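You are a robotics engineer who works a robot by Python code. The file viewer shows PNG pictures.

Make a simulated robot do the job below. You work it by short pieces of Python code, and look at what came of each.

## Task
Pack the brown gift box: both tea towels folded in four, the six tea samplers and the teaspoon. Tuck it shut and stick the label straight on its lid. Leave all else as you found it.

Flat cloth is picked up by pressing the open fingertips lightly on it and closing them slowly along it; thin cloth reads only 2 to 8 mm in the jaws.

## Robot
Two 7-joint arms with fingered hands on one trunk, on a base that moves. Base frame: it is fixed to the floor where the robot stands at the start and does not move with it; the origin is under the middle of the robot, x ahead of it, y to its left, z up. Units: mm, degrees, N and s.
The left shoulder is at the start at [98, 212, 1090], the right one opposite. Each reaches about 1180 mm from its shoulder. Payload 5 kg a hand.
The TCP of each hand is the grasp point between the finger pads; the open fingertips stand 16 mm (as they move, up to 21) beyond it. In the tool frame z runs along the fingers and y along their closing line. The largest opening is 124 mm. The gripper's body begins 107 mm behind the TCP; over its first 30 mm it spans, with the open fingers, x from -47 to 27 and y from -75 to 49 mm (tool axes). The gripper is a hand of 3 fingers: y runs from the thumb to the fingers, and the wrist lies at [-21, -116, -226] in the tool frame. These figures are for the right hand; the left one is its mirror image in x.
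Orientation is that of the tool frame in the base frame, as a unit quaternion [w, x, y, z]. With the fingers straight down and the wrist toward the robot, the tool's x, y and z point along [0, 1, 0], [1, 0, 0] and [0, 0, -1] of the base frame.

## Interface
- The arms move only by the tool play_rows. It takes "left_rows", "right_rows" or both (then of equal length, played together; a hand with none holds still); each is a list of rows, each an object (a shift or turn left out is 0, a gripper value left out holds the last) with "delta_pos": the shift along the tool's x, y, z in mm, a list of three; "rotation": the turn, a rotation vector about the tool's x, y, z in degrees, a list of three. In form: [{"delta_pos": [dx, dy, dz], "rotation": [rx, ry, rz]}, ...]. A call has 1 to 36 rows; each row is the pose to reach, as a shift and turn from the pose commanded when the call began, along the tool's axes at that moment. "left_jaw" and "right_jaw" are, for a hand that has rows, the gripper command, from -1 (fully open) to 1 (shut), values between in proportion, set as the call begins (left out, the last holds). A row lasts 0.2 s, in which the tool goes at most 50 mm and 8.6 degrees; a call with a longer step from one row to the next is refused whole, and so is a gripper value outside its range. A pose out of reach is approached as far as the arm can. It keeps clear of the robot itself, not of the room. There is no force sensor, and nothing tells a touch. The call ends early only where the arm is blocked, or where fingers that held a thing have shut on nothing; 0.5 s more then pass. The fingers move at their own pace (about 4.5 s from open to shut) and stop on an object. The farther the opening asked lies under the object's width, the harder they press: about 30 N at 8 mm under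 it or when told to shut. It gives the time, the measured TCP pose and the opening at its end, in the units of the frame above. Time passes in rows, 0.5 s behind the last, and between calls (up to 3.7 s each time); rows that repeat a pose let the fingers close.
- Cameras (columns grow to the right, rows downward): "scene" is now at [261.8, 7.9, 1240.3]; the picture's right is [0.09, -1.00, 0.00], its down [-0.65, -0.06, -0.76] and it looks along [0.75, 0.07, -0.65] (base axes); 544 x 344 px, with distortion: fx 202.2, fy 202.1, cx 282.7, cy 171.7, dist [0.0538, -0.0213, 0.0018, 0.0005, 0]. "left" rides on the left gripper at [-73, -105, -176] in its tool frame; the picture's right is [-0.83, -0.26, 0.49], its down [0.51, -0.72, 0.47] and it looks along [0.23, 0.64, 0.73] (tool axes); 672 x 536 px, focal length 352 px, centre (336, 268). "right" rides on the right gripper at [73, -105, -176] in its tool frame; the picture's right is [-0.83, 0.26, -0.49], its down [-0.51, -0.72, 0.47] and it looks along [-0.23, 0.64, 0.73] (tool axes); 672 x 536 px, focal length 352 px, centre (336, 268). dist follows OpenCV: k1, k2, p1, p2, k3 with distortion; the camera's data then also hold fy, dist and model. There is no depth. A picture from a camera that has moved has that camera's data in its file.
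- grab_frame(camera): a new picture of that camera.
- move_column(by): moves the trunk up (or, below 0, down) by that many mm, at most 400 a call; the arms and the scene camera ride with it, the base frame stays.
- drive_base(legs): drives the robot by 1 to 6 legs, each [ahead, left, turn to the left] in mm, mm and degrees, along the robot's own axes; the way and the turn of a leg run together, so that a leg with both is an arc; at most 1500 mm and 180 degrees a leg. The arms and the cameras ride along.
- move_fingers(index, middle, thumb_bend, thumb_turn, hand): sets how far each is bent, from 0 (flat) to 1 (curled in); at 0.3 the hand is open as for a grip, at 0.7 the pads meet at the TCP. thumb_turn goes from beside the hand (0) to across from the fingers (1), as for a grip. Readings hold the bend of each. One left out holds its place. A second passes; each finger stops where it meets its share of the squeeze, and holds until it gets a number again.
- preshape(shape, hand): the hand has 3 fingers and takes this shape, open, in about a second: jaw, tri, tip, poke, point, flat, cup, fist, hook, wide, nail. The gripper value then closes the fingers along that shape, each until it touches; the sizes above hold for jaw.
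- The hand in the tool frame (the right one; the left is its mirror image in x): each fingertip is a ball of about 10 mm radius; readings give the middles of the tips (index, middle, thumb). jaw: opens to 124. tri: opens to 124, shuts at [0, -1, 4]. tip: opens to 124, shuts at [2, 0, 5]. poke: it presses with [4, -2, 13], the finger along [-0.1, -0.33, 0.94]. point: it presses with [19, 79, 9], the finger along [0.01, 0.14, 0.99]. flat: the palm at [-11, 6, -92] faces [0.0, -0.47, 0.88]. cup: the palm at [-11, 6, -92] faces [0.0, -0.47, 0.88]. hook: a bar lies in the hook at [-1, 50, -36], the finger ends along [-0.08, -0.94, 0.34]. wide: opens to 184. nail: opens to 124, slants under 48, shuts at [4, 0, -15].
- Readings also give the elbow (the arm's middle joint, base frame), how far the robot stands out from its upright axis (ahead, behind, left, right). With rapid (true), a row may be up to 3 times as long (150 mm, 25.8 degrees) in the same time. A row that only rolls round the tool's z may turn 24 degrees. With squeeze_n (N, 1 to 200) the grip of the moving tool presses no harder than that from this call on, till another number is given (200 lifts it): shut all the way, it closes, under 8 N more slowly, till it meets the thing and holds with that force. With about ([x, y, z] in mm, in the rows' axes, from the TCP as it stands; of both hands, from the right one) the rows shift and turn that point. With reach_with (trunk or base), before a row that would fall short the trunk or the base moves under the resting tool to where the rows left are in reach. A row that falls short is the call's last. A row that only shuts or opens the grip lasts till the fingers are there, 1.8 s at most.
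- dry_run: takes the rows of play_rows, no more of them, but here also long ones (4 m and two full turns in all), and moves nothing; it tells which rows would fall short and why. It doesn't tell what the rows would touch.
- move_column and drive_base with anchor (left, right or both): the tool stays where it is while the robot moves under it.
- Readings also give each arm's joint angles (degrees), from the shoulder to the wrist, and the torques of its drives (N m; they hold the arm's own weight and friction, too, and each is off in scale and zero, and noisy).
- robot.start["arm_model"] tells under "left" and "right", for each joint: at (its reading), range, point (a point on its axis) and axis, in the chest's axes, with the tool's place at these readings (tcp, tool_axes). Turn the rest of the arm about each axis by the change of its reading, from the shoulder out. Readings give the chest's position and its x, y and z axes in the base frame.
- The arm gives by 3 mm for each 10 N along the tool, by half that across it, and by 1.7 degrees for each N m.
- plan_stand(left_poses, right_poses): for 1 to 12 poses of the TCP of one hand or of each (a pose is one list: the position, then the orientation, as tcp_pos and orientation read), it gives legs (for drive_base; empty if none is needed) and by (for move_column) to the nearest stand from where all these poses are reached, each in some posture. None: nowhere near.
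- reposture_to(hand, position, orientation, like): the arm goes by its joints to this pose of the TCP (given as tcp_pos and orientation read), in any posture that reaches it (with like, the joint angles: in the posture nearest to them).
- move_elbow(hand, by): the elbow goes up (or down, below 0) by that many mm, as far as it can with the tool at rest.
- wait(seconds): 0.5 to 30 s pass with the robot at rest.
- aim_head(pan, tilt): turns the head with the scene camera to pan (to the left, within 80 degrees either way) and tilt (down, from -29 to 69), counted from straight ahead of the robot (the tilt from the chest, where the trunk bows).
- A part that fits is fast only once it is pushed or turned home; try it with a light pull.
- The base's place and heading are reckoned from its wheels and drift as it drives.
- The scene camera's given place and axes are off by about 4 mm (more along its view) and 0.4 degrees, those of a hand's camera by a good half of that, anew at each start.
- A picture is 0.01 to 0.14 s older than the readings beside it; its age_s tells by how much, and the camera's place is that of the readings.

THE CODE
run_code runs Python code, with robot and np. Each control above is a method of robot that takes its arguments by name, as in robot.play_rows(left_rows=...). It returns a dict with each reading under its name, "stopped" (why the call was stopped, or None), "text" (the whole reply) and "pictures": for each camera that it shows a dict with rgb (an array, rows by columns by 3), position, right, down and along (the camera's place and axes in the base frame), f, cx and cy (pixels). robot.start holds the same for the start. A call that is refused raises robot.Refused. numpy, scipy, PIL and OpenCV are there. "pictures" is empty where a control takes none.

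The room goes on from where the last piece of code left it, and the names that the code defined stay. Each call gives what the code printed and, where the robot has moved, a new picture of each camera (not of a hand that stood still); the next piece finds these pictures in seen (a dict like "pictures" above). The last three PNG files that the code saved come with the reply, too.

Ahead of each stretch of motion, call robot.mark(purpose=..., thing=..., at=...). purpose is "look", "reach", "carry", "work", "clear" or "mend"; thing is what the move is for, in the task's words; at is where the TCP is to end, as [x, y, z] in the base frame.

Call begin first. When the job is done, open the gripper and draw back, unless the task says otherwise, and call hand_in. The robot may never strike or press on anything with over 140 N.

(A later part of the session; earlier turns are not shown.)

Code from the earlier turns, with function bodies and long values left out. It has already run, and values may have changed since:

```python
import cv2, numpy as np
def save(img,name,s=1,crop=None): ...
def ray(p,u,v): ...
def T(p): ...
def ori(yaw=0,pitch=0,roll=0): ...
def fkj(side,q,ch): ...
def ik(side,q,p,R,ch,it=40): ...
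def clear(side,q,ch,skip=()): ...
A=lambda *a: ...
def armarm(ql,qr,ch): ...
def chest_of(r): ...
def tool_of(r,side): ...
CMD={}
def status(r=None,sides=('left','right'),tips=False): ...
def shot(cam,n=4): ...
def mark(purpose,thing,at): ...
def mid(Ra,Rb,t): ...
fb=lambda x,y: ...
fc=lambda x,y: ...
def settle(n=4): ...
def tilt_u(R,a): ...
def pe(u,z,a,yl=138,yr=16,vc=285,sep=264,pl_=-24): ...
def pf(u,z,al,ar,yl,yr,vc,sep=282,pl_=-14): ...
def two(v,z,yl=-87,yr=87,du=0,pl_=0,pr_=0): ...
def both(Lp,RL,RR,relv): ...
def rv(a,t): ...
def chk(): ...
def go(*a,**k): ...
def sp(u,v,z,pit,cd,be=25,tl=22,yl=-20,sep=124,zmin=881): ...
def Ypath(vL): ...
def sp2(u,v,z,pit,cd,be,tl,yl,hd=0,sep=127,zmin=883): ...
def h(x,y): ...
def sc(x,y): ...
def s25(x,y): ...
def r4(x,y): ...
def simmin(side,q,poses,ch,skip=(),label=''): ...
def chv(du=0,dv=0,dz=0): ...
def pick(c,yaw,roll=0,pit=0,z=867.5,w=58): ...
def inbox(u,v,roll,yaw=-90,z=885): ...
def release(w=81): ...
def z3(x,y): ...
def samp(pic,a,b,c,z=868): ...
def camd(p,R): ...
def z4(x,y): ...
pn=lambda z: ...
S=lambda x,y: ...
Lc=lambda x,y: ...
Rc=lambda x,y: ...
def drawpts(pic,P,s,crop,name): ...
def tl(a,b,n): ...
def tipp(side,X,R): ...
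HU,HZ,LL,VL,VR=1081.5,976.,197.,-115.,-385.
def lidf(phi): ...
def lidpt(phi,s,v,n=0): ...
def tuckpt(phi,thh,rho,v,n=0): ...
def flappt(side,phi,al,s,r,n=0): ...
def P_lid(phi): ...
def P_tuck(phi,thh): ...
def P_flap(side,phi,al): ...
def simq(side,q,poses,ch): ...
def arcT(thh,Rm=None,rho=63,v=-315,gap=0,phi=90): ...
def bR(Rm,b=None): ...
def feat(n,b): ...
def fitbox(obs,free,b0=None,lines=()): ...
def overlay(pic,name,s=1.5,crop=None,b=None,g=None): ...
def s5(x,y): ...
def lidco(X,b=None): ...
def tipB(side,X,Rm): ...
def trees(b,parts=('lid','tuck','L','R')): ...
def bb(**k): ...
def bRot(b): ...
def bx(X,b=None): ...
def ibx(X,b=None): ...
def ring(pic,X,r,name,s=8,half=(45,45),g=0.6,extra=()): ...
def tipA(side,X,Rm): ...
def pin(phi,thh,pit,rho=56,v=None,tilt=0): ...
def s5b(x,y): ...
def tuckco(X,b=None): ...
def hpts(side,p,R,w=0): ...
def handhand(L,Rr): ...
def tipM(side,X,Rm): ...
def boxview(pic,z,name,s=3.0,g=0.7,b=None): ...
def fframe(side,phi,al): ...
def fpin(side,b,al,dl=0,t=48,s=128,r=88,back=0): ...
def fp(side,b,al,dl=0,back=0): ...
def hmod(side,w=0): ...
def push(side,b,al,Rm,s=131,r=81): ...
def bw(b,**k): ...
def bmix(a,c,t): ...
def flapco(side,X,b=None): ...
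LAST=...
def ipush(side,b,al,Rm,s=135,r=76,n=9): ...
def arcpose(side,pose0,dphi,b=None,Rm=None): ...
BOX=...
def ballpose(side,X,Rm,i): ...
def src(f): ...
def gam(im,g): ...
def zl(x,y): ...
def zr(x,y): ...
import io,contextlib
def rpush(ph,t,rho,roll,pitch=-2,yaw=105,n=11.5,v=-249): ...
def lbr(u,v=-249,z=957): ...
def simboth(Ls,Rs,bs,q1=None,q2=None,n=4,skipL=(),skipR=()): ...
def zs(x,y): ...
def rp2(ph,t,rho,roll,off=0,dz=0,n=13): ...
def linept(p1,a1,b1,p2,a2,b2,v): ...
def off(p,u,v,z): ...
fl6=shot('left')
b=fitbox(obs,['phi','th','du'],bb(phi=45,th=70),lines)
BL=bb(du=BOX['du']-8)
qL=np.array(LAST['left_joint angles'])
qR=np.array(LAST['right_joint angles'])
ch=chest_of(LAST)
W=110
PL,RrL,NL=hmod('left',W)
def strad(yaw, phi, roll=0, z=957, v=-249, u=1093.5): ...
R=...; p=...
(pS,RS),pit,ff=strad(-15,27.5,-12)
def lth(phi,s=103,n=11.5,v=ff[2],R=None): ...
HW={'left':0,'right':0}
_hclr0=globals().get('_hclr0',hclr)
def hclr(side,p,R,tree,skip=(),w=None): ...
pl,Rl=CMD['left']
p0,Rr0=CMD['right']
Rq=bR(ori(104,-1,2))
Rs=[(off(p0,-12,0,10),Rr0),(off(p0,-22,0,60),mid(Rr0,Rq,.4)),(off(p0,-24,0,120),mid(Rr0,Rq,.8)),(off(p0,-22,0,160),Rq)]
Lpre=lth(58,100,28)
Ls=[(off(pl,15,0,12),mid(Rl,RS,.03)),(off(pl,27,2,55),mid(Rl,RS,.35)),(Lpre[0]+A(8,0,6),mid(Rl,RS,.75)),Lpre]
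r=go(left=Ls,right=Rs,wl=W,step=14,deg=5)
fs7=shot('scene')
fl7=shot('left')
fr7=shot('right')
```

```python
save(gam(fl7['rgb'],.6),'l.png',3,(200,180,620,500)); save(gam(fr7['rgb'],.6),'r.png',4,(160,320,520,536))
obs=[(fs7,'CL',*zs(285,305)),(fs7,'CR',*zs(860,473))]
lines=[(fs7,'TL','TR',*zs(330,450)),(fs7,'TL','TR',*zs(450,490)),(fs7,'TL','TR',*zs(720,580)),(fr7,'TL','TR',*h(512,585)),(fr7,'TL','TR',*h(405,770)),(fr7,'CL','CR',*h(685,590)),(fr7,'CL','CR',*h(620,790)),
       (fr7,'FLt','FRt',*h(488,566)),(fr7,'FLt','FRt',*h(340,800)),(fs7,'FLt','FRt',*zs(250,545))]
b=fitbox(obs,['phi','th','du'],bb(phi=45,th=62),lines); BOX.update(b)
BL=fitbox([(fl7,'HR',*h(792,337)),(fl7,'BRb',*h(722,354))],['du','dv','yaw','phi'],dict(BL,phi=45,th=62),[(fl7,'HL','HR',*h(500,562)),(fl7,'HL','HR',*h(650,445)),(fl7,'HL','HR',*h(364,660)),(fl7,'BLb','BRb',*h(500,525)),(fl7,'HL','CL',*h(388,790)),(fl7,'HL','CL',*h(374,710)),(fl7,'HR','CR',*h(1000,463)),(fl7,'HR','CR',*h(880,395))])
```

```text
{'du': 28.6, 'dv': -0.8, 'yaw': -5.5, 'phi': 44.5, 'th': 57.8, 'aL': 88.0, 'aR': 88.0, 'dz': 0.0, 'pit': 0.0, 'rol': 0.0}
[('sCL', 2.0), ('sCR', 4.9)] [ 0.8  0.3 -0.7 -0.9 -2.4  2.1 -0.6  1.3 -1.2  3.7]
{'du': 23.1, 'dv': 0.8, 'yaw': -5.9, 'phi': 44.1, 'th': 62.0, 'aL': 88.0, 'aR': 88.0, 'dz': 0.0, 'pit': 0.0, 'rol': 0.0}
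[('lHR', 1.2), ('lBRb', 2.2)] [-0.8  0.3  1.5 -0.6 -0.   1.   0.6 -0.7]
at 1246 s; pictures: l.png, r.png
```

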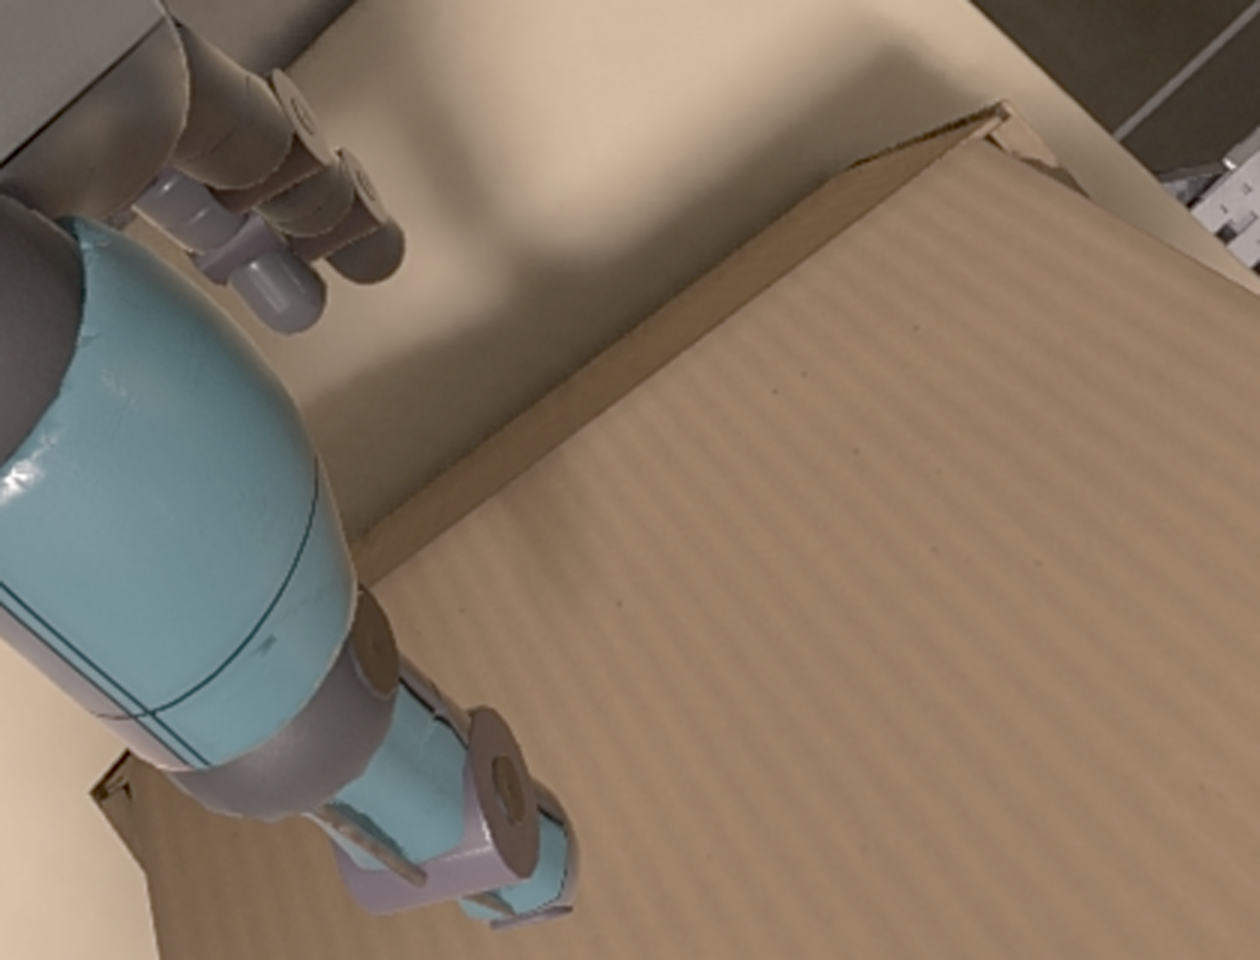

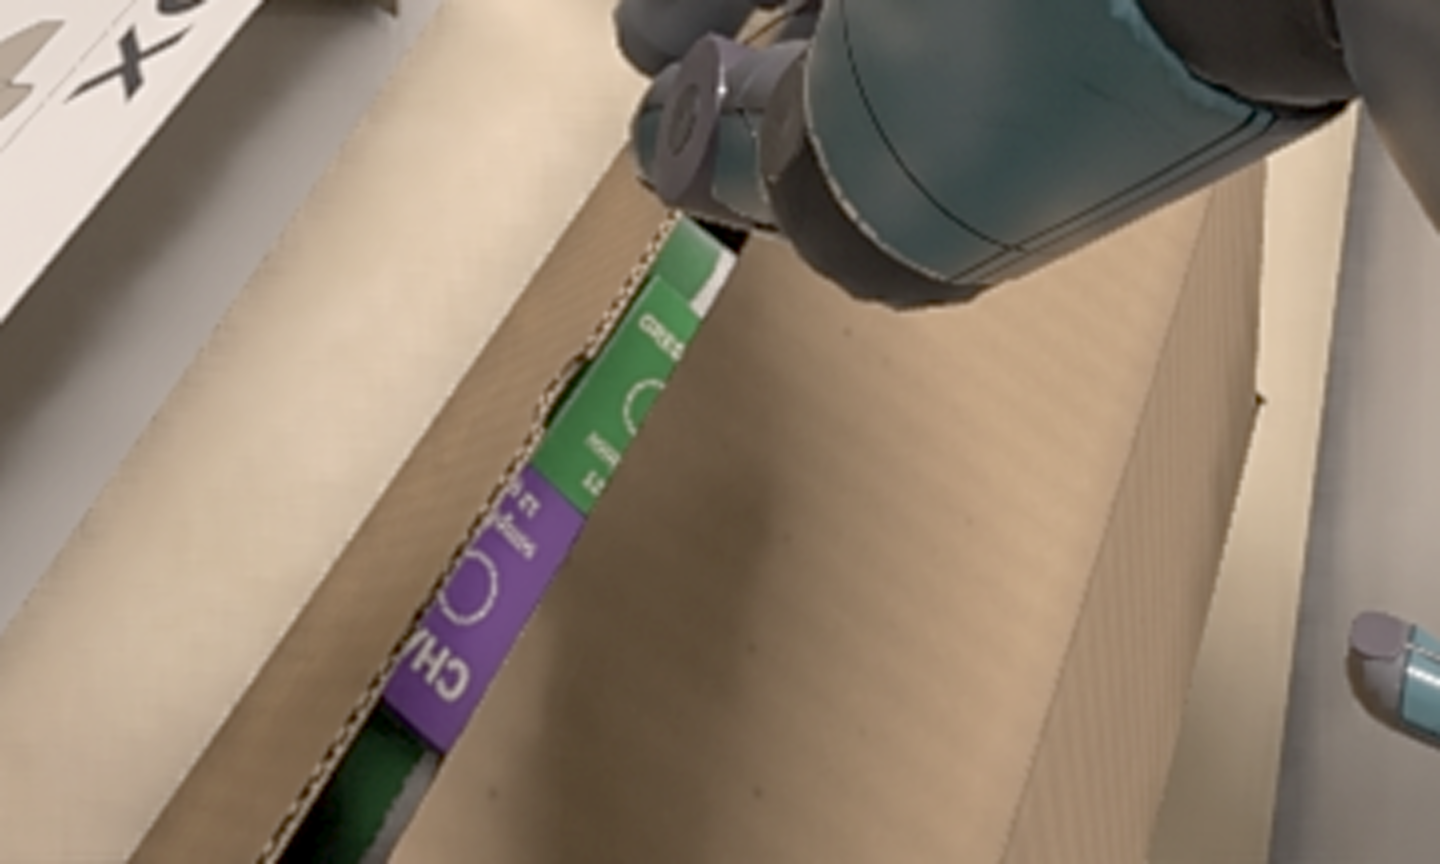

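```python
PL[0]=LAST['left_fingertips'][0]; PL[6]=LAST['left_fingertips'][1]; PL[10]=LAST['left_fingertips'][2]
def SL(phi,u=1092.5,z=957): return strad(-15,phi,-12,z=z,u=u)[0]
(p34,R34),pit,ff=strad(-15,34,-12,u=1093.5); print(pit,ff)
Ls=[lth(44.5,ff[1],16,ff[2],mid(RS,R34,.7)),lth(39.5,ff[1],11.5,ff[2],R34),(p34,R34),SL(30),SL(27.5),SL(26.5,1092)]
S3=[(44.5,58),(39.5,58),(34,58),(30,75),(27.5,90),(26.5,101)]
Rs=[rp2(41,58,66,1,n=42),rp2(37.5,58,63,0,n=27),rp2(34,58,61,-1,n=13),rp2(30,75,58,-3,1),rp2(27.5,90,55,-3,2.5),rp2(26.5,101,53,-3,4)]
simboth(Ls,Rs,[bb(phi=a,th=c) for a,c in S3],skipR=('mtip',),skipL=('ttip',))
print(go(left=Ls,right=Rs,dry=True)['text'][:100])
for ph in (19,10,0):
    (p,R),pit,f2=strad(-15,ph,-12); print(ph,pit,f2,handhand((p,R),rp2(19.5,102,53,-3)))
```

```text
-41.46170436456831 (np.float64(-1.580957587066223e-13), np.float64(105.13133363459878), np.float64(-216.20819830404443))
0 [1094 -237 1021] [ 873 -249 1132] [103  -4 -96  54 101 -81  33] [107  72 -89 126 115 -65 -41] {'lbox': (13, 'tip'), 'lwall': (63, 'fore'), 'rbox': (25, 'ttip'), 'rcard': (59, 'tip')}
1 [1083 -236 1010] [ 872 -249 1104] [102  -3 -97  55 101 -82  34] [105  73 -90 127 112 -62 -42] {'rcard': (64, 'dip'), 'lbox': (5, 'tip'), 'rbox': (15, 'ttip')}
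2 [1076 -235 1003] [ 873 -249 1078] [101  -3 -97  57 101 -81  35] [103  73 -92 127 109 -59 -43] {'rcard': (58, 'pip'), 'rsign': (62, 'knuckle'), 'lbox': (5, 'd0'), 'rbox': (7, 'ttip')}
3 [1073 -234 1000] [ 877 -250 1047] [102   0 -97  61  99 -78  37] [101  73 -93 127 105 -56 -44] {'rcard': (58, 'pip'), 'rsign': (52, 'knuckle'), 'lbox': (4, 'd0'), 'rbox': (9, 'ttip')}
4 [1071 -234  998] [ 888 -251 1029] [102   1 -97  64  98 -76  39] [ 99  72 -94 125 105 -54 -46] {'rcard': (60, 'mcp'), 'rsign': (54, 'knuckle'), 'lbox': (4, 'd0'), 'rbox': (9, 'ttip')}
5 [1070 -233  998] [ 898 -252 1021] [102   1 -97  65  97 -75  39] [ 99  72 -94 124 105 -54 -47] {'rcard': (68, 'mcp'), 'rsign': (63, 'knuckle'), 'lbox': (3, 'd0'), 'rbox': (5, 'mdip')}
5 rows: every row is in reach
every row is in reach
left fingertips at the last pose, as now bent (base frame): [[1144.0, -32.0, 9
19 -29.148248023594036 (np.float64(-5.329070518200751e-15), np.float64(106.0583841816853), np.float64(-211.9721811288428)) (92, 'cam', 'wrist')
10 -21.669204040305363 (np.float64(7.283063041541027e-14), np.float64(107.32050999724196), np.float64(-210.05447473555142)) (76, 'cam', 'wrist')
0 -13.20699379798119 (np.float64(-3.410605131648481e-13), np.float64(109.37145223620018), np.float64(-208.5329691961987)) (53, 'cam', 'palm')
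at 1246 s; pictures: scene
```

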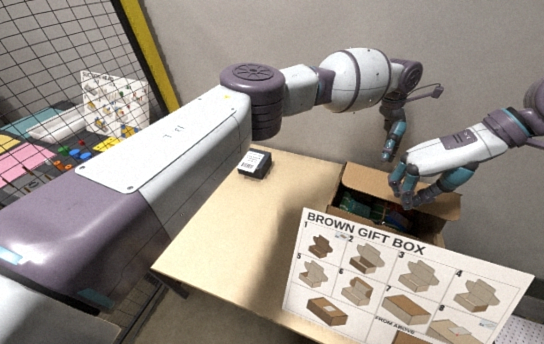

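```python
mark('work','lid and tuck flap',Rs[-1][0])
r=go(left=Ls,right=Rs,step=11,deg=4)
status(r,tips=True)
fs8=shot('scene'); fl8=shot('left'); fr8=shot('right')
BOX.update(phi=26.5,th=101); BL.update(phi=26.5,th=101)
overlay(fl8,'l.png',g=.7,b=dict(BL)); overlay(fr8,'r.png',4,(160,290,520,536),g=.5); overlay(fs8,'s.png',5,(290,100,490,270),g=.7)
```

```text
t 1250.1 stopped None base [381.6, -41.8, 21.1] chest [ 381.3 -114.1 1344. ]
left tcp [1070.1 -233.4  998.6] err [-0.  -0.1  0.8] [ 0.   0.1 -0.3] w 109.6 elb [ 839.5  153.8 1285. ] q [100.   2. -93.  65.  93. -78.  39.] {'wall': (116, 'knuckle'), 'sign': (182, 'elbow'), 'disp': (310, 'fore')}
right tcp [ 896.5 -252.  1021. ] err [-1.4 -0.   0.2] [-0.2  0.3 -0.1] w 0.0 elb [ 689.  -725.8 1312.9] q [ 99.  72. -94. 124. 105. -54. -47.] {'sign': (69, 'cam'), 'wall': (318, 'fore'), 'conv': (408, 'thumb')}
t 1250.1 stopped None base [381.6, -41.8, 21.1] chest [ 381.3 -114.1 1344. ]
left tcp [1070.1 -233.4  998.6] err [-0.  -0.1  0.8] [ 0.   0.1 -0.3] w 109.6 elb [ 839.5  153.8 1285. ] q [100.   2. -93.  65.  93. -78.  39.] {'wall': (116, 'knuckle'), 'sign': (182, 'elbow'), 'disp': (310, 'fore')}
   tips [[-8.1, 65.1, 5.3], [14.4, 64.5, 4.9], [-0.1, -65.9, 4.0]] bend [0.34, 0.34, 0.35, 0.98] tau [43.95, -0.85, 15.48, 1.57, 0.15, -0.1, -0.12]
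right tcp [ 896.5 -252.  1021. ] err [-1.4 -0.   0.2] [-0.2  0.3 -0.1] w 0.0 elb [ 689.  -725.8 1312.9] q [ 99.  72. -94. 124. 105. -54. -47.] {'sign': (69, 'cam'), 'wall': (318, 'fore'), 'conv': (408, 'thumb')}
   tips [[8.8, 5.9, 5.9], [-15.1, 4.2, 3.5], [-1.2, -8.2, 2.8]] bend [0.7, 0.71, 0.7, 1.0] tau [23.95, 4.64, 15.87, 0.41, 0.12, 0.72, 0.01]
at 1250 s; pictures: scene, right, left, l.png, r.png, s.png
```

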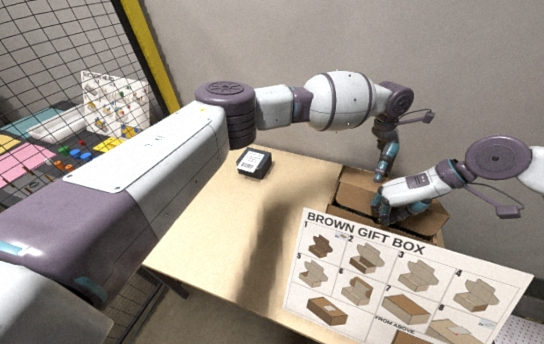

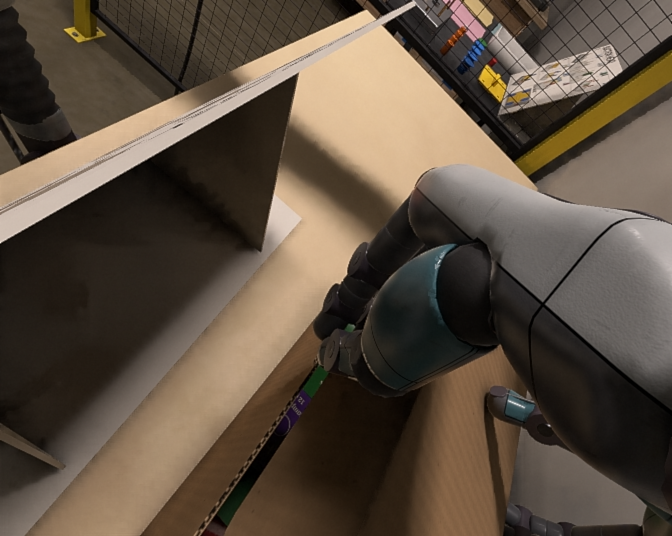

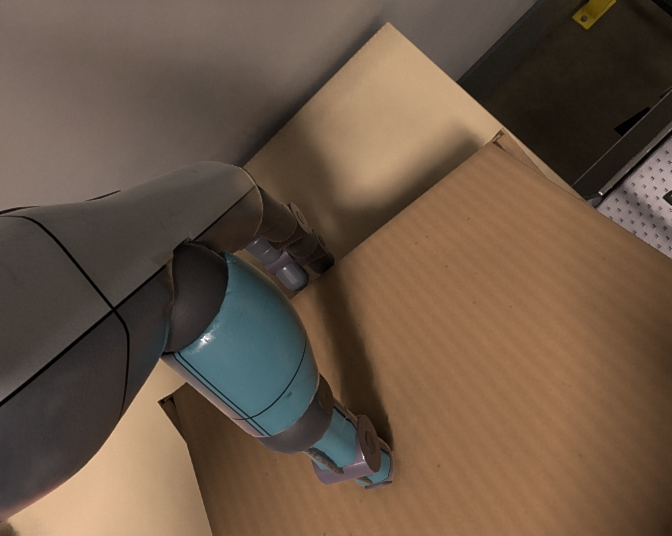

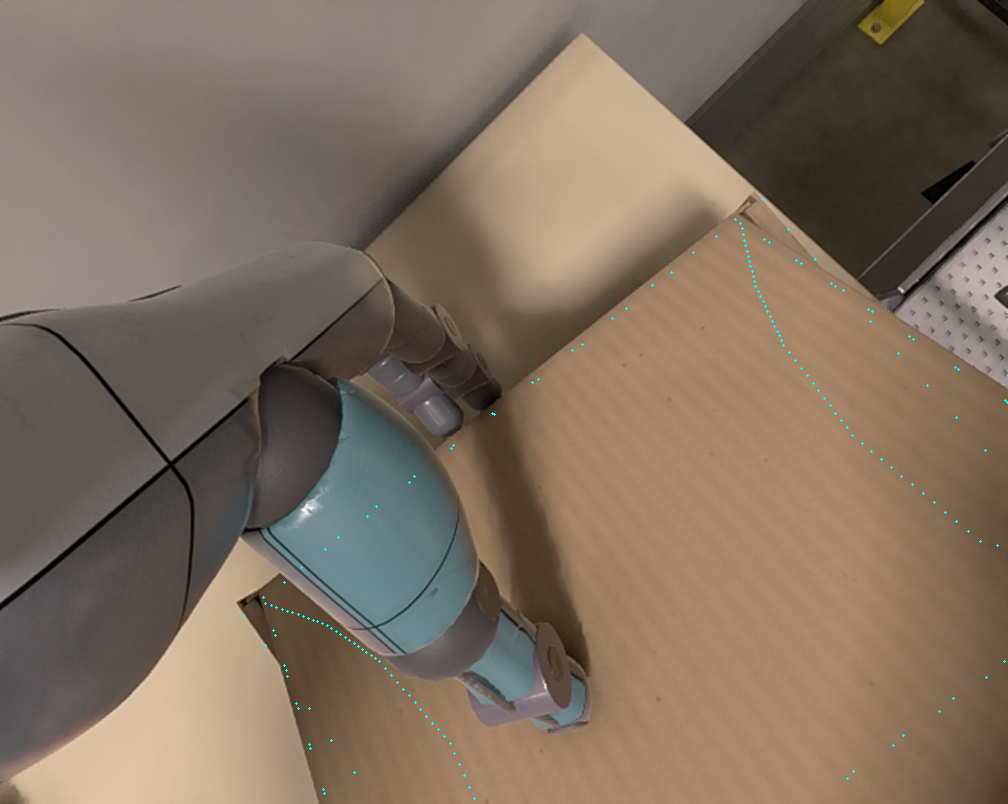

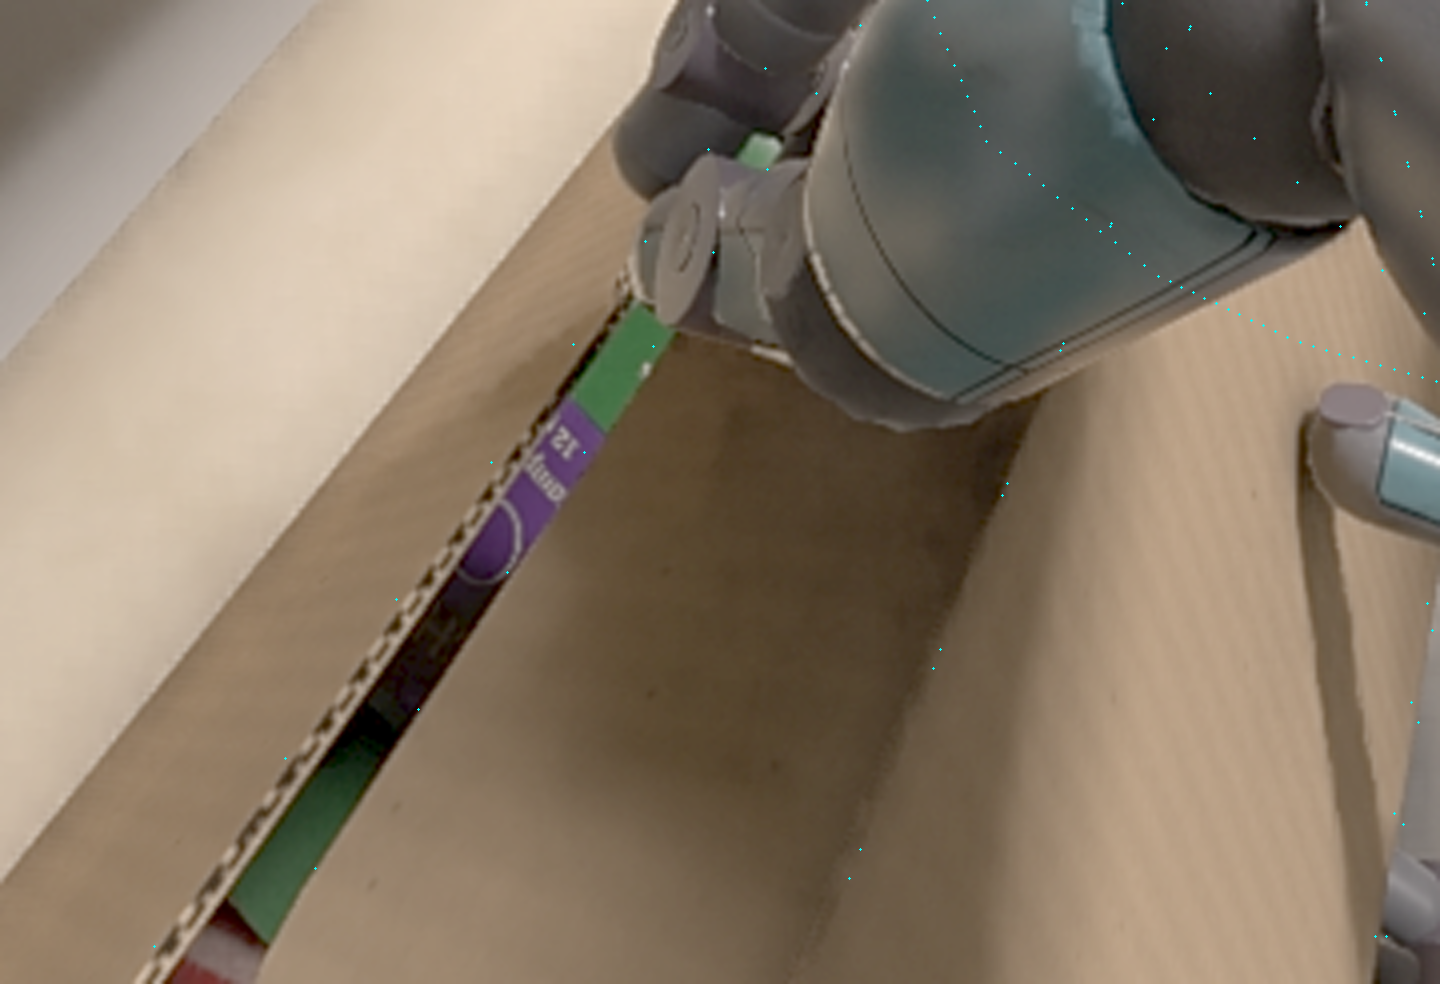

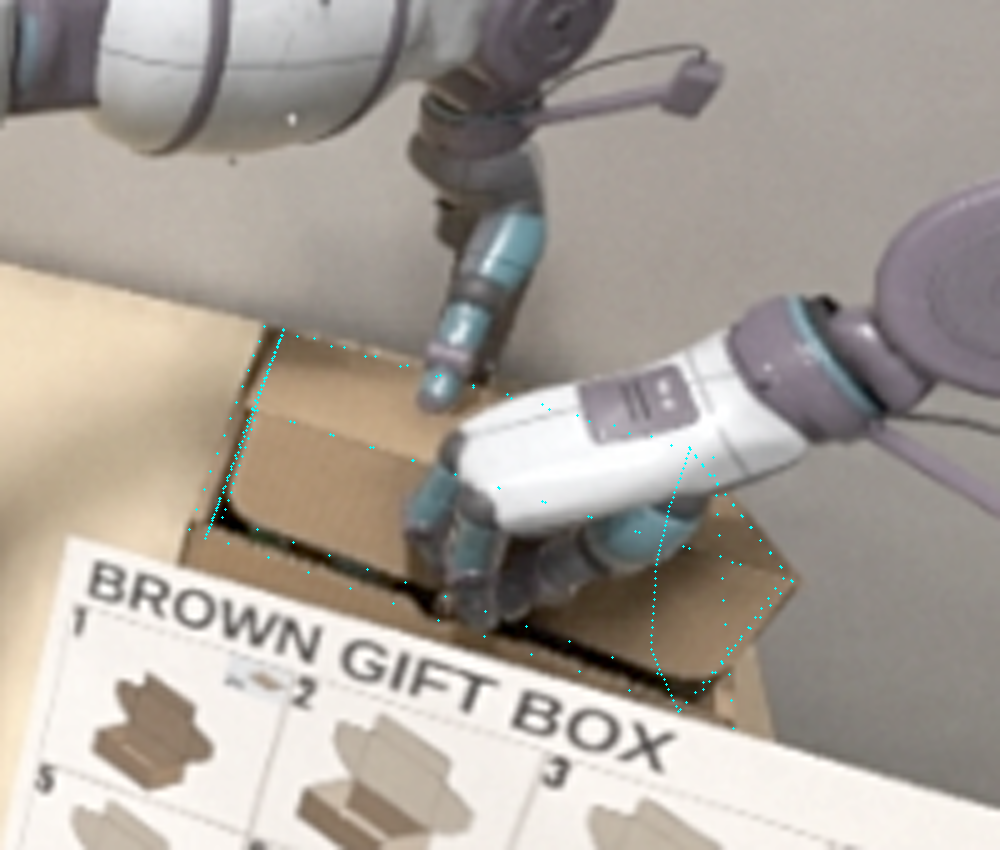

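```python
def z4(x,y): return (160+x/4-.5,290+y/4-.5)
print('edge',linept(fs8,zs(290,535),zs(600,655),fr8,z4(620,410),z4(320,860),-300))
for x,y in ((590,378),(380,690),(170,968)):
    o,d=ray(fr8,*z4(x,y)); o=T(o); d=T(d); print('rim in',ibx(o+d*(974-o[2])/d[2]))
for x,y in ((620,410),(320,860)):
    o,d=ray(fr8,*z4(x,y)); o=T(o); d=T(d); print('edge@986',ibx(o+d*(986-o[2])/d[2]),ibx(o+d*(990-o[2])/d[2]))
p,R=tool_of(LAST,'right'); print([np.round(ibx(p+R@np.array(t)),1) for t in LAST['right_fingertips']])
save(gam(fs8['rgb'],.6),'s.png',9,(320,170,460,250))
```

```text
edge [ 885.3 -300.   982.9]
rim in [ 880.9 -275.6  974. ]
rim in [ 880.8 -333.3  974. ]
rim in [ 878.3 -372.9  974. ]
edge@986 [ 884.6 -281.7  986. ] [ 883.3 -283.6  990. ]
edge@986 [ 883.4 -355.2  986. ] [ 882.1 -355.7  990. ]
[array([ 859. , -258.4, 1014.5]), array([ 882.3, -253.8, 1018. ]), array([ 872.1, -269.3, 1018.6])]
at 1250 s; pictures: s.png
```

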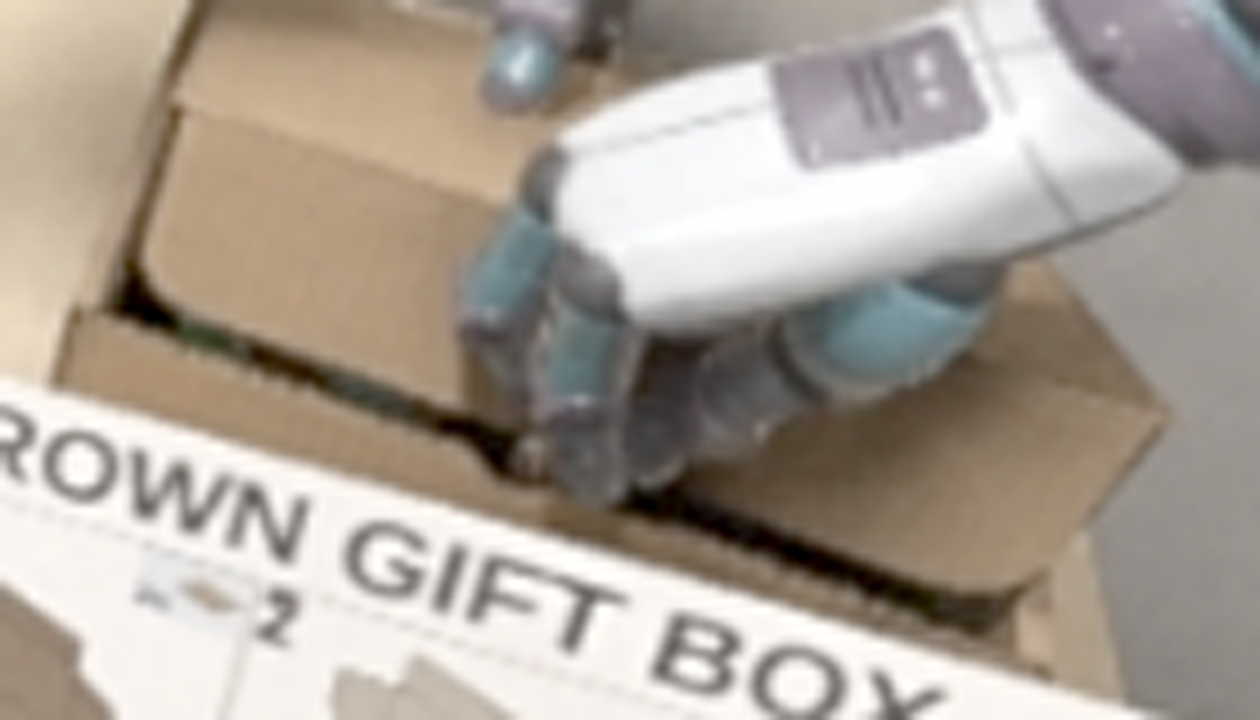

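```python
p0,Rr0=CMD['right']
Rs=[(off(p0,1.5,0,-8),Rr0),(off(p0,0.5,0,-16),Rr0),(off(p0,-3,0,-24),Rr0),(off(p0,-11,0,-25),Rr0),(off(p0,-21,0,-20),Rr0)]
Ls=[SL(24.2,1092),SL(21.8,1092),SL(19.5,1092.3),SL(18.8,1093),SL(18,1094)]
simboth(Ls,Rs,[bb(phi=a,th=c) for a,c in ((24.2,104),(21.8,104),(19.5,102),(18.8,97),(18,96))],skipR=('mtip',),skipL=('ttip',))
r=go(left=Ls,right=Rs,step=6,deg=3)
status(r,tips=True)
fs9=shot('scene'); fl9=shot('left'); fr9=shot('right')
BOX.update(phi=18,th=96); BL.update(phi=18,th=96)
overlay(fl9,'l.png',g=.7,b=dict(BL)); overlay(fr9,'r.png',4,(160,290,520,536),g=.5); save(gam(fs9['rgb'],.6),'s.png',8,(320,160,470,250))
```

```text
0 [1069 -233  996] [ 899 -252 1013] [ 99   3 -93  68  91 -76  41] [ 98  71 -94 123 105 -54 -48] {'lbox': (3, 'd0'), 'rbox': (3, 'mdip'), 'rcard': (68, 'cam'), 'rsign': (63, 'cam')}
1 [1068 -232  994] [ 898 -252 1005] [ 99   4 -93  70  90 -74  42] [ 97  71 -95 123 104 -53 -48] {'rcard': (61, 'cam'), 'rsign': (56, 'cam'), 'lbox': (2, 'd0'), 'rbox': (2, 'mdip')}
2 [1067 -232  992] [ 895 -252  997] [ 99   5 -93  72  88 -72  43] [ 97  71 -95 123 103 -52 -48] {'rcard': (52, 'cam'), 'rsign': (47, 'cam'), 'lbox': (2, 'd0'), 'rbox': (2, 'mdip')}
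3 [1067 -232  992] [ 887 -251  996] [ 99   5 -94  73  88 -72  44] [ 96  72 -95 124 103 -52 -47] {'rcard': (47, 'cam'), 'rsign': (42, 'cam'), 'lbox': (2, 'd0'), 'rbox': (8, 'mdip')}
4 [1068 -232  991] [ 877 -250 1001] [ 99   6 -94  73  87 -71  44] [ 97  72 -95 126 102 -52 -46] {'rcard': (47, 'cam'), 'rsign': (42, 'cam'), 'lbox': (3, 'd0'), 'rbox': (18, 'mdip')}
t 1252.4 stopped None base [381.7, -41.9, 21.0] chest [ 381.5 -114.6 1344.9]
left tcp [1068.  -232.4  992.4] err [ 0.4 -0.6  1.5] [ 0.   0.3 -0.2] w 112.2 elb [ 833.7  186.6 1286.8] q [100.   6. -94.  73.  88. -71.  44.] {'wall': (124, 'knuckle'), 'sign': (179, 'fore'), 'disp': (303, 'fore')}
right tcp [ 877.  -250.6 1000.1] err [ 0.1 -0.6 -0.7] [-0.1  0.1 -0.1] w 0.0 elb [ 682.3 -729.7 1306.9] q [ 96.  72. -94. 126. 102. -52. -46.] {'sign': (42, 'cam'), 'wall': (338, 'fore'), 'conv': (393, 'thumb')}
t 1252.4 stopped None base [381.7, -41.9, 21.0] chest [ 381.5 -114.6 1344.9]
left tcp [1068.  -232.4  992.4] err [ 0.4 -0.6  1.5] [ 0.   0.3 -0.2] w 112.2 elb [ 833.7  186.6 1286.8] q [100.   6. -94.  73.  88. -71.  44.] {'wall': (124, 'knuckle'), 'sign': (179, 'fore'), 'disp': (303, 'fore')}
   tips [[-8.6, 63.1, 5.7], [14.4, 64.5, 4.9], [0.1, -67.0, 4.0]] bend [0.35, 0.34, 0.33, 0.97] tau [40.64, -1.34, 14.65, 0.66, -0.32, -0.26, -0.38]
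right tcp [ 877.  -250.6 1000.1] err [ 0.1 -0.6 -0.7] [-0.1  0.1 -0.1] w 0.0 elb [ 682.3 -729.7 1306.9] q [ 96.  72. -94. 126. 102. -52. -46.] {'sign': (42, 'cam'), 'wall': (338, 'fore'), 'conv': (393, 'thumb')}
   tips [[8.8, 5.9, 5.9], [-15.1, 4.2, 3.5], [-0.6, -9.1, 3.1]] bend [0.7, 0.71, 0.71, 1.0] tau [22.52, 4.83, 16.12, 1.86, 1.0, 0.27, 0.11]
at 1252 s; pictures: scene, right, left, l.png, r.png, s.png
```

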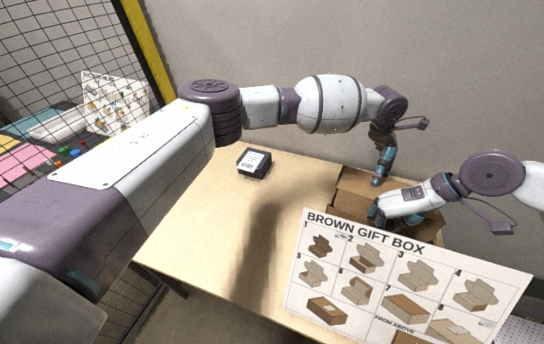

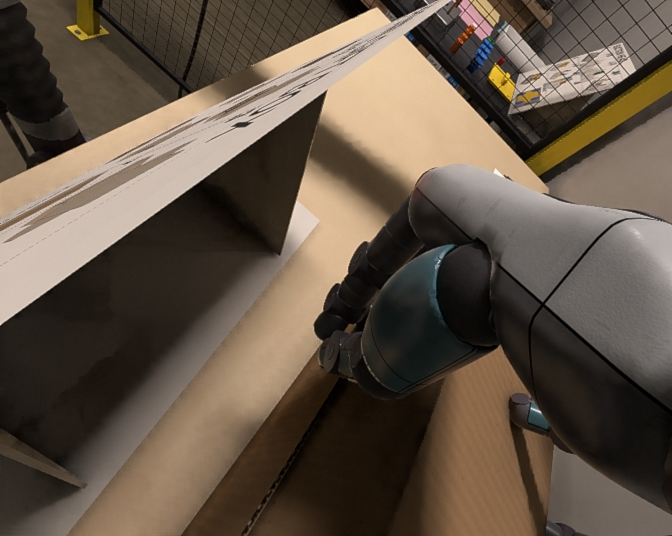

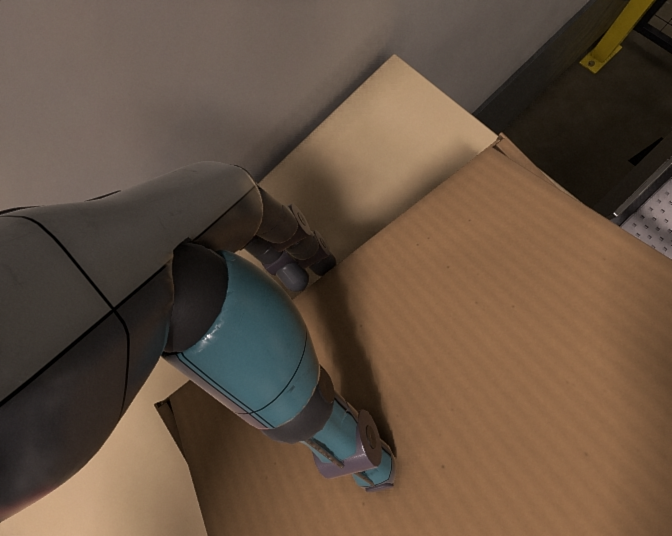

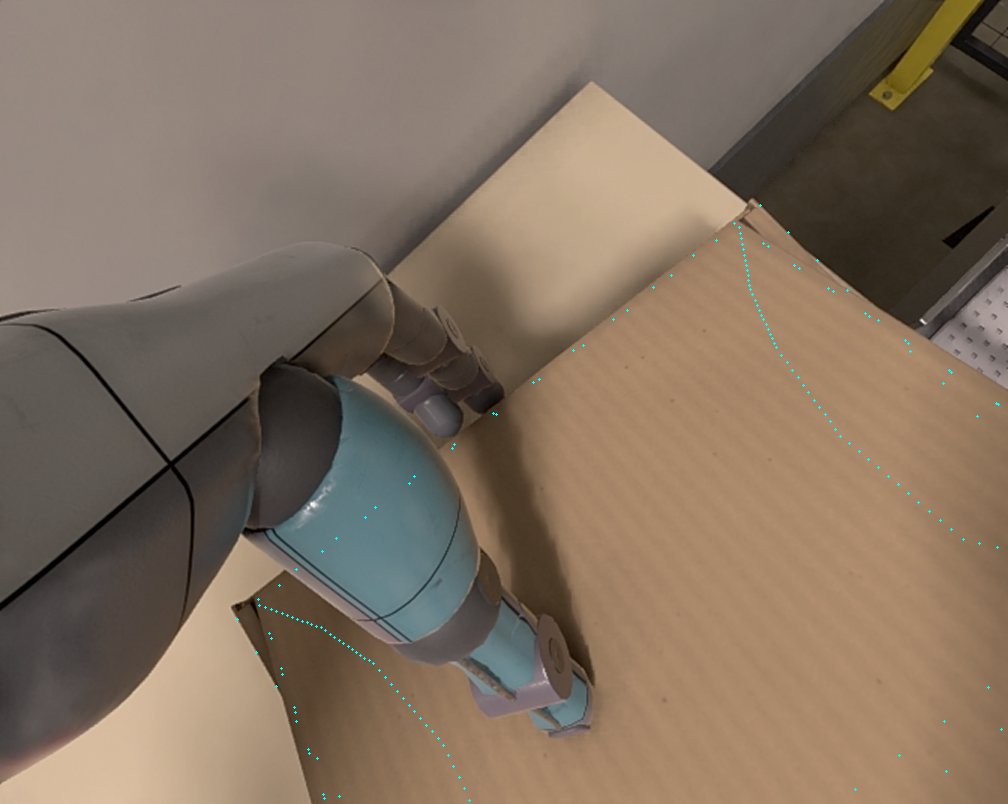

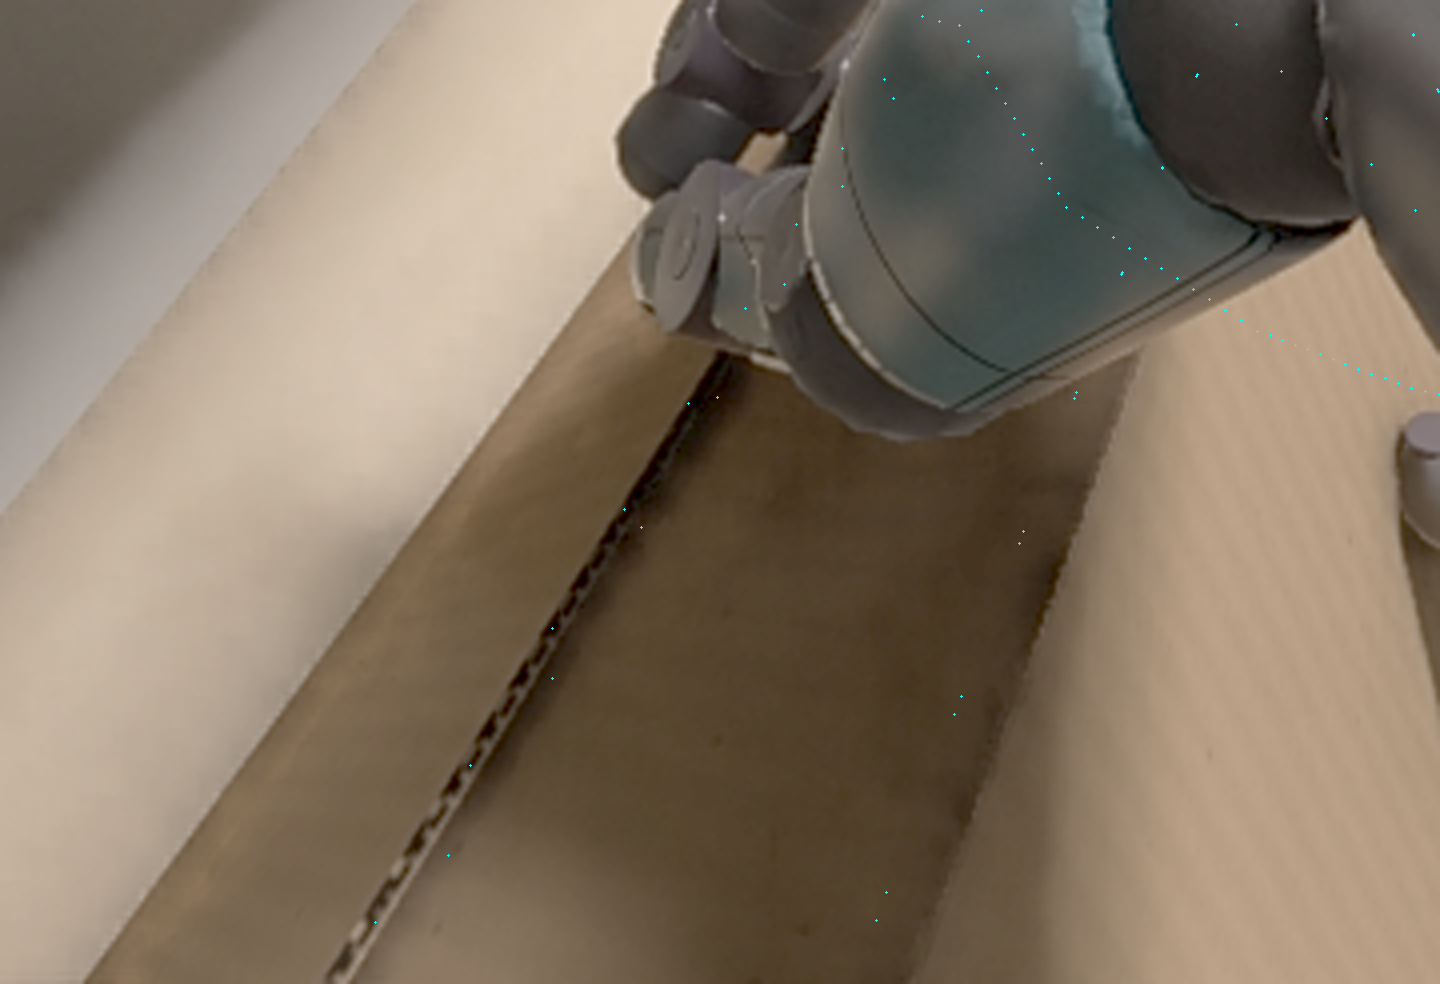

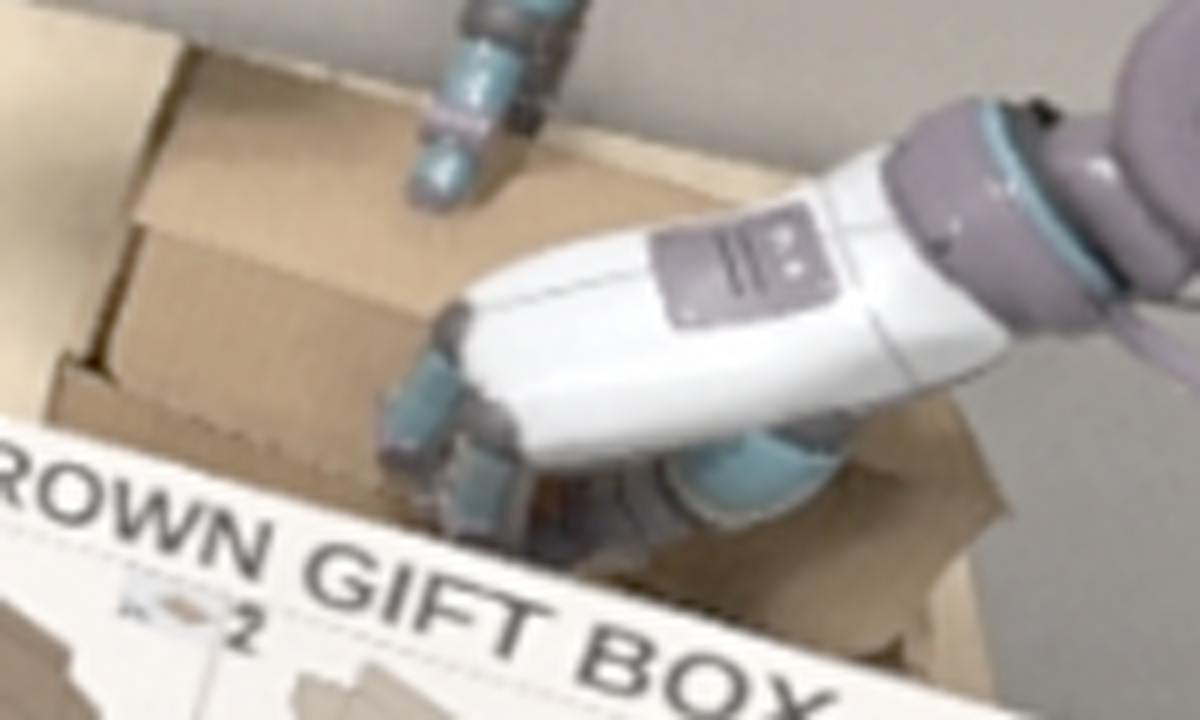

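```python
p0,Rr0=CMD['right']
def LP(phi,dn=0):
    (p,R),pit,f2=strad(-15,max(phi,0)*.8+3.6,-12); p,R=lth(phi,105.5,11.5-dn,-211.5,R); return p,R
for ph in (18,12,6,0):
    p,R=LP(ph); print(ph,np.round(p,1),np.round(ibx(p+R@PL[0],BL),1),np.round(ibx(p+R@PL[6],BL),1))
print(CMD['left'][0])
Rpk=bR(ori(100,4,0))
Rs=[(off(p0,-3,-20,25),mid(Rr0,Rpk,.3)),(off(p0,2,-70,55),mid(Rr0,Rpk,.7)),(off(p0,14,-130,72),Rpk)]
Ls=[LP(14),LP(10),LP(6)]
simboth(Ls+[LP(0,3)],Rs+[Rs[-1]],[bb(phi=a,th=c) for a,c in ((14,96),(10,94),(6,92),(0,88))],skipL=('ttip',));
```

```text
18 [1067.8 -231.6  990.8] [1094.1 -248.8  956.8] [1097.4 -226.8  953.3]
12 [1065.6 -231.9  984.6] [1094.1 -249.8  954.6] [1097.5 -227.9  950.9]
6 [1064.1 -232.1  978.3] [1094.5 -250.7  952.4] [1098.3 -228.9  948.6]
0 [1063.6 -232.4  971.8] [1095.6 -251.5  950.2] [1099.6 -229.7  946.3]
[1067.6 -231.8  990.9]
0 [1066 -232  987] [ 872 -270 1026] [ 99   7 -94  76  85 -68  46] [ 97  76 -93 127 107 -53 -48] {'lbox': (3, 'd0'), 'rbox': (15, 'mtip'), 'rcard': (52, 'cam'), 'rsign': (47, 'cam')}
1 [1065 -232  983] [ 872 -320 1056] [ 99   8 -95  79  83 -66  47] [ 98  83 -91 125 115 -57 -55] {'rcard': (55, 'mcp'), 'rsign': (48, 'knuckle'), 'lbox': (4, 'd0'), 'rbox': (35, 'mtip')}
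2 [1064 -232  978] [ 879 -381 1073] [ 99   9 -95  81  80 -63  49] [ 99  88 -90 121 122 -62 -63] {'rcard': (62, 'pip'), 'rsign': (58, 'knuckle'), 'lbox': (4, 'dip'), 'rbox': (60, 'mtip')}
3 [1064 -232  969] [ 879 -381 1073] [ 98  11 -96  84  75 -60  52] [ 99  88 -90 121 122 -62 -63] {'rcard': (68, 'pip'), 'rsign': (69, 'knuckle'), 'lbox': (4, 'dip')}
at 1252 s; pictures: none, as the robot has not moved
```

```python
mark('work','lid',LP(0,3)[0])
r=go(left=Ls,right=Rs,step=24,deg=3)
ez=tool_of(r,'left')[0][2]-CMD['left'][0][2]; print('ez',ez,r['left_fingertips'],r['left_joint torques'])
if ez<3.2:
    r=go(left=[LP(3),LP(0,1),LP(0,4)],step=4,deg=3); status(r,['left'],tips=True)
fs10=shot('scene'); fl10=shot('left'); fr10=shot('right')
BOX.update(phi=0,th=88); BL.update(phi=0,th=88)
save(gam(fl10['rgb'],.7),'l.png',1.5); save(gam(fr10['rgb'],.6),'r.png',1.5); save(gam(fs10['rgb'],.6),'s.png',8,(320,160,470,250))
```

```text
t 1254.5 stopped None base [381.6, -41.9, 21.1] chest [ 381.4 -114.4 1344.9]
left tcp [1063.9 -232.4  979.8] err [-0.2 -0.3  1.5] [ 0.2  0.7 -0.2] w 109.3 elb [ 826.6  215.4 1280. ] q [ 99.   9. -95.  81.  80. -64.  49.] {'wall': (137, 'knuckle'), 'sign': (158, 'fore'), 'disp': (287, 'fore')}
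right tcp [ 878.5 -380.9 1073. ] err [-0.  -0.2  0.2] [ 0.1  0.1 -0.1] w 0.0 elb [ 563.3 -781.9 1332.9] q [ 96.  88. -87. 121. 122. -62. -63.] {'sign': (69, 'knuckle'), 'wall': (332, 'fore'), 'conv': (377, 'thumb')}
ez 1.5336766715819294 [[-9.5, 64.2, 5.3], [15.0, 64.0, 5.6], [-1.2, -65.2, 3.4]] [39.55, -1.7, 15.58, 0.81, -0.49, -0.03, -0.21]
t 1255.7 stopped None base [381.6, -41.8, 21.1] chest [ 381.4 -114.4 1344.9]
left tcp [1063.1 -232.4  969.4] err [-0.5 -0.   1.6] [ 0.1  0.2 -0.2] w 112.0 elb [ 822.   228.8 1273.1] q [ 98.  11. -96.  84.  75. -60.  52.] {'wall': (142, 'knuckle'), 'sign': (145, 'fore'), 'disp': (276, 'fore')}
t 1255.7 stopped None base [381.6, -41.8, 21.1] chest [ 381.4 -114.4 1344.9]
left tcp [1063.1 -232.4  969.4] err [-0.5 -0.   1.6] [ 0.1  0.2 -0.2] w 112.0 elb [ 822.   228.8 1273.1] q [ 98.  11. -96.  84.  75. -60.  52.] {'wall': (142, 'knuckle'), 'sign': (145, 'fore'), 'disp': (276, 'fore')}
   tips [[-9.1, 65.3, 5.4], [15.0, 64.0, 5.6], [-0.3, -67.0, 4.1]] bend [0.34, 0.35, 0.34, 0.98] tau [39.38, -1.37, 16.0, 1.17, -0.75, 0.19, -0.15]
at 1256 s; pictures: scene, right, left, l.png, r.png, s.png
```

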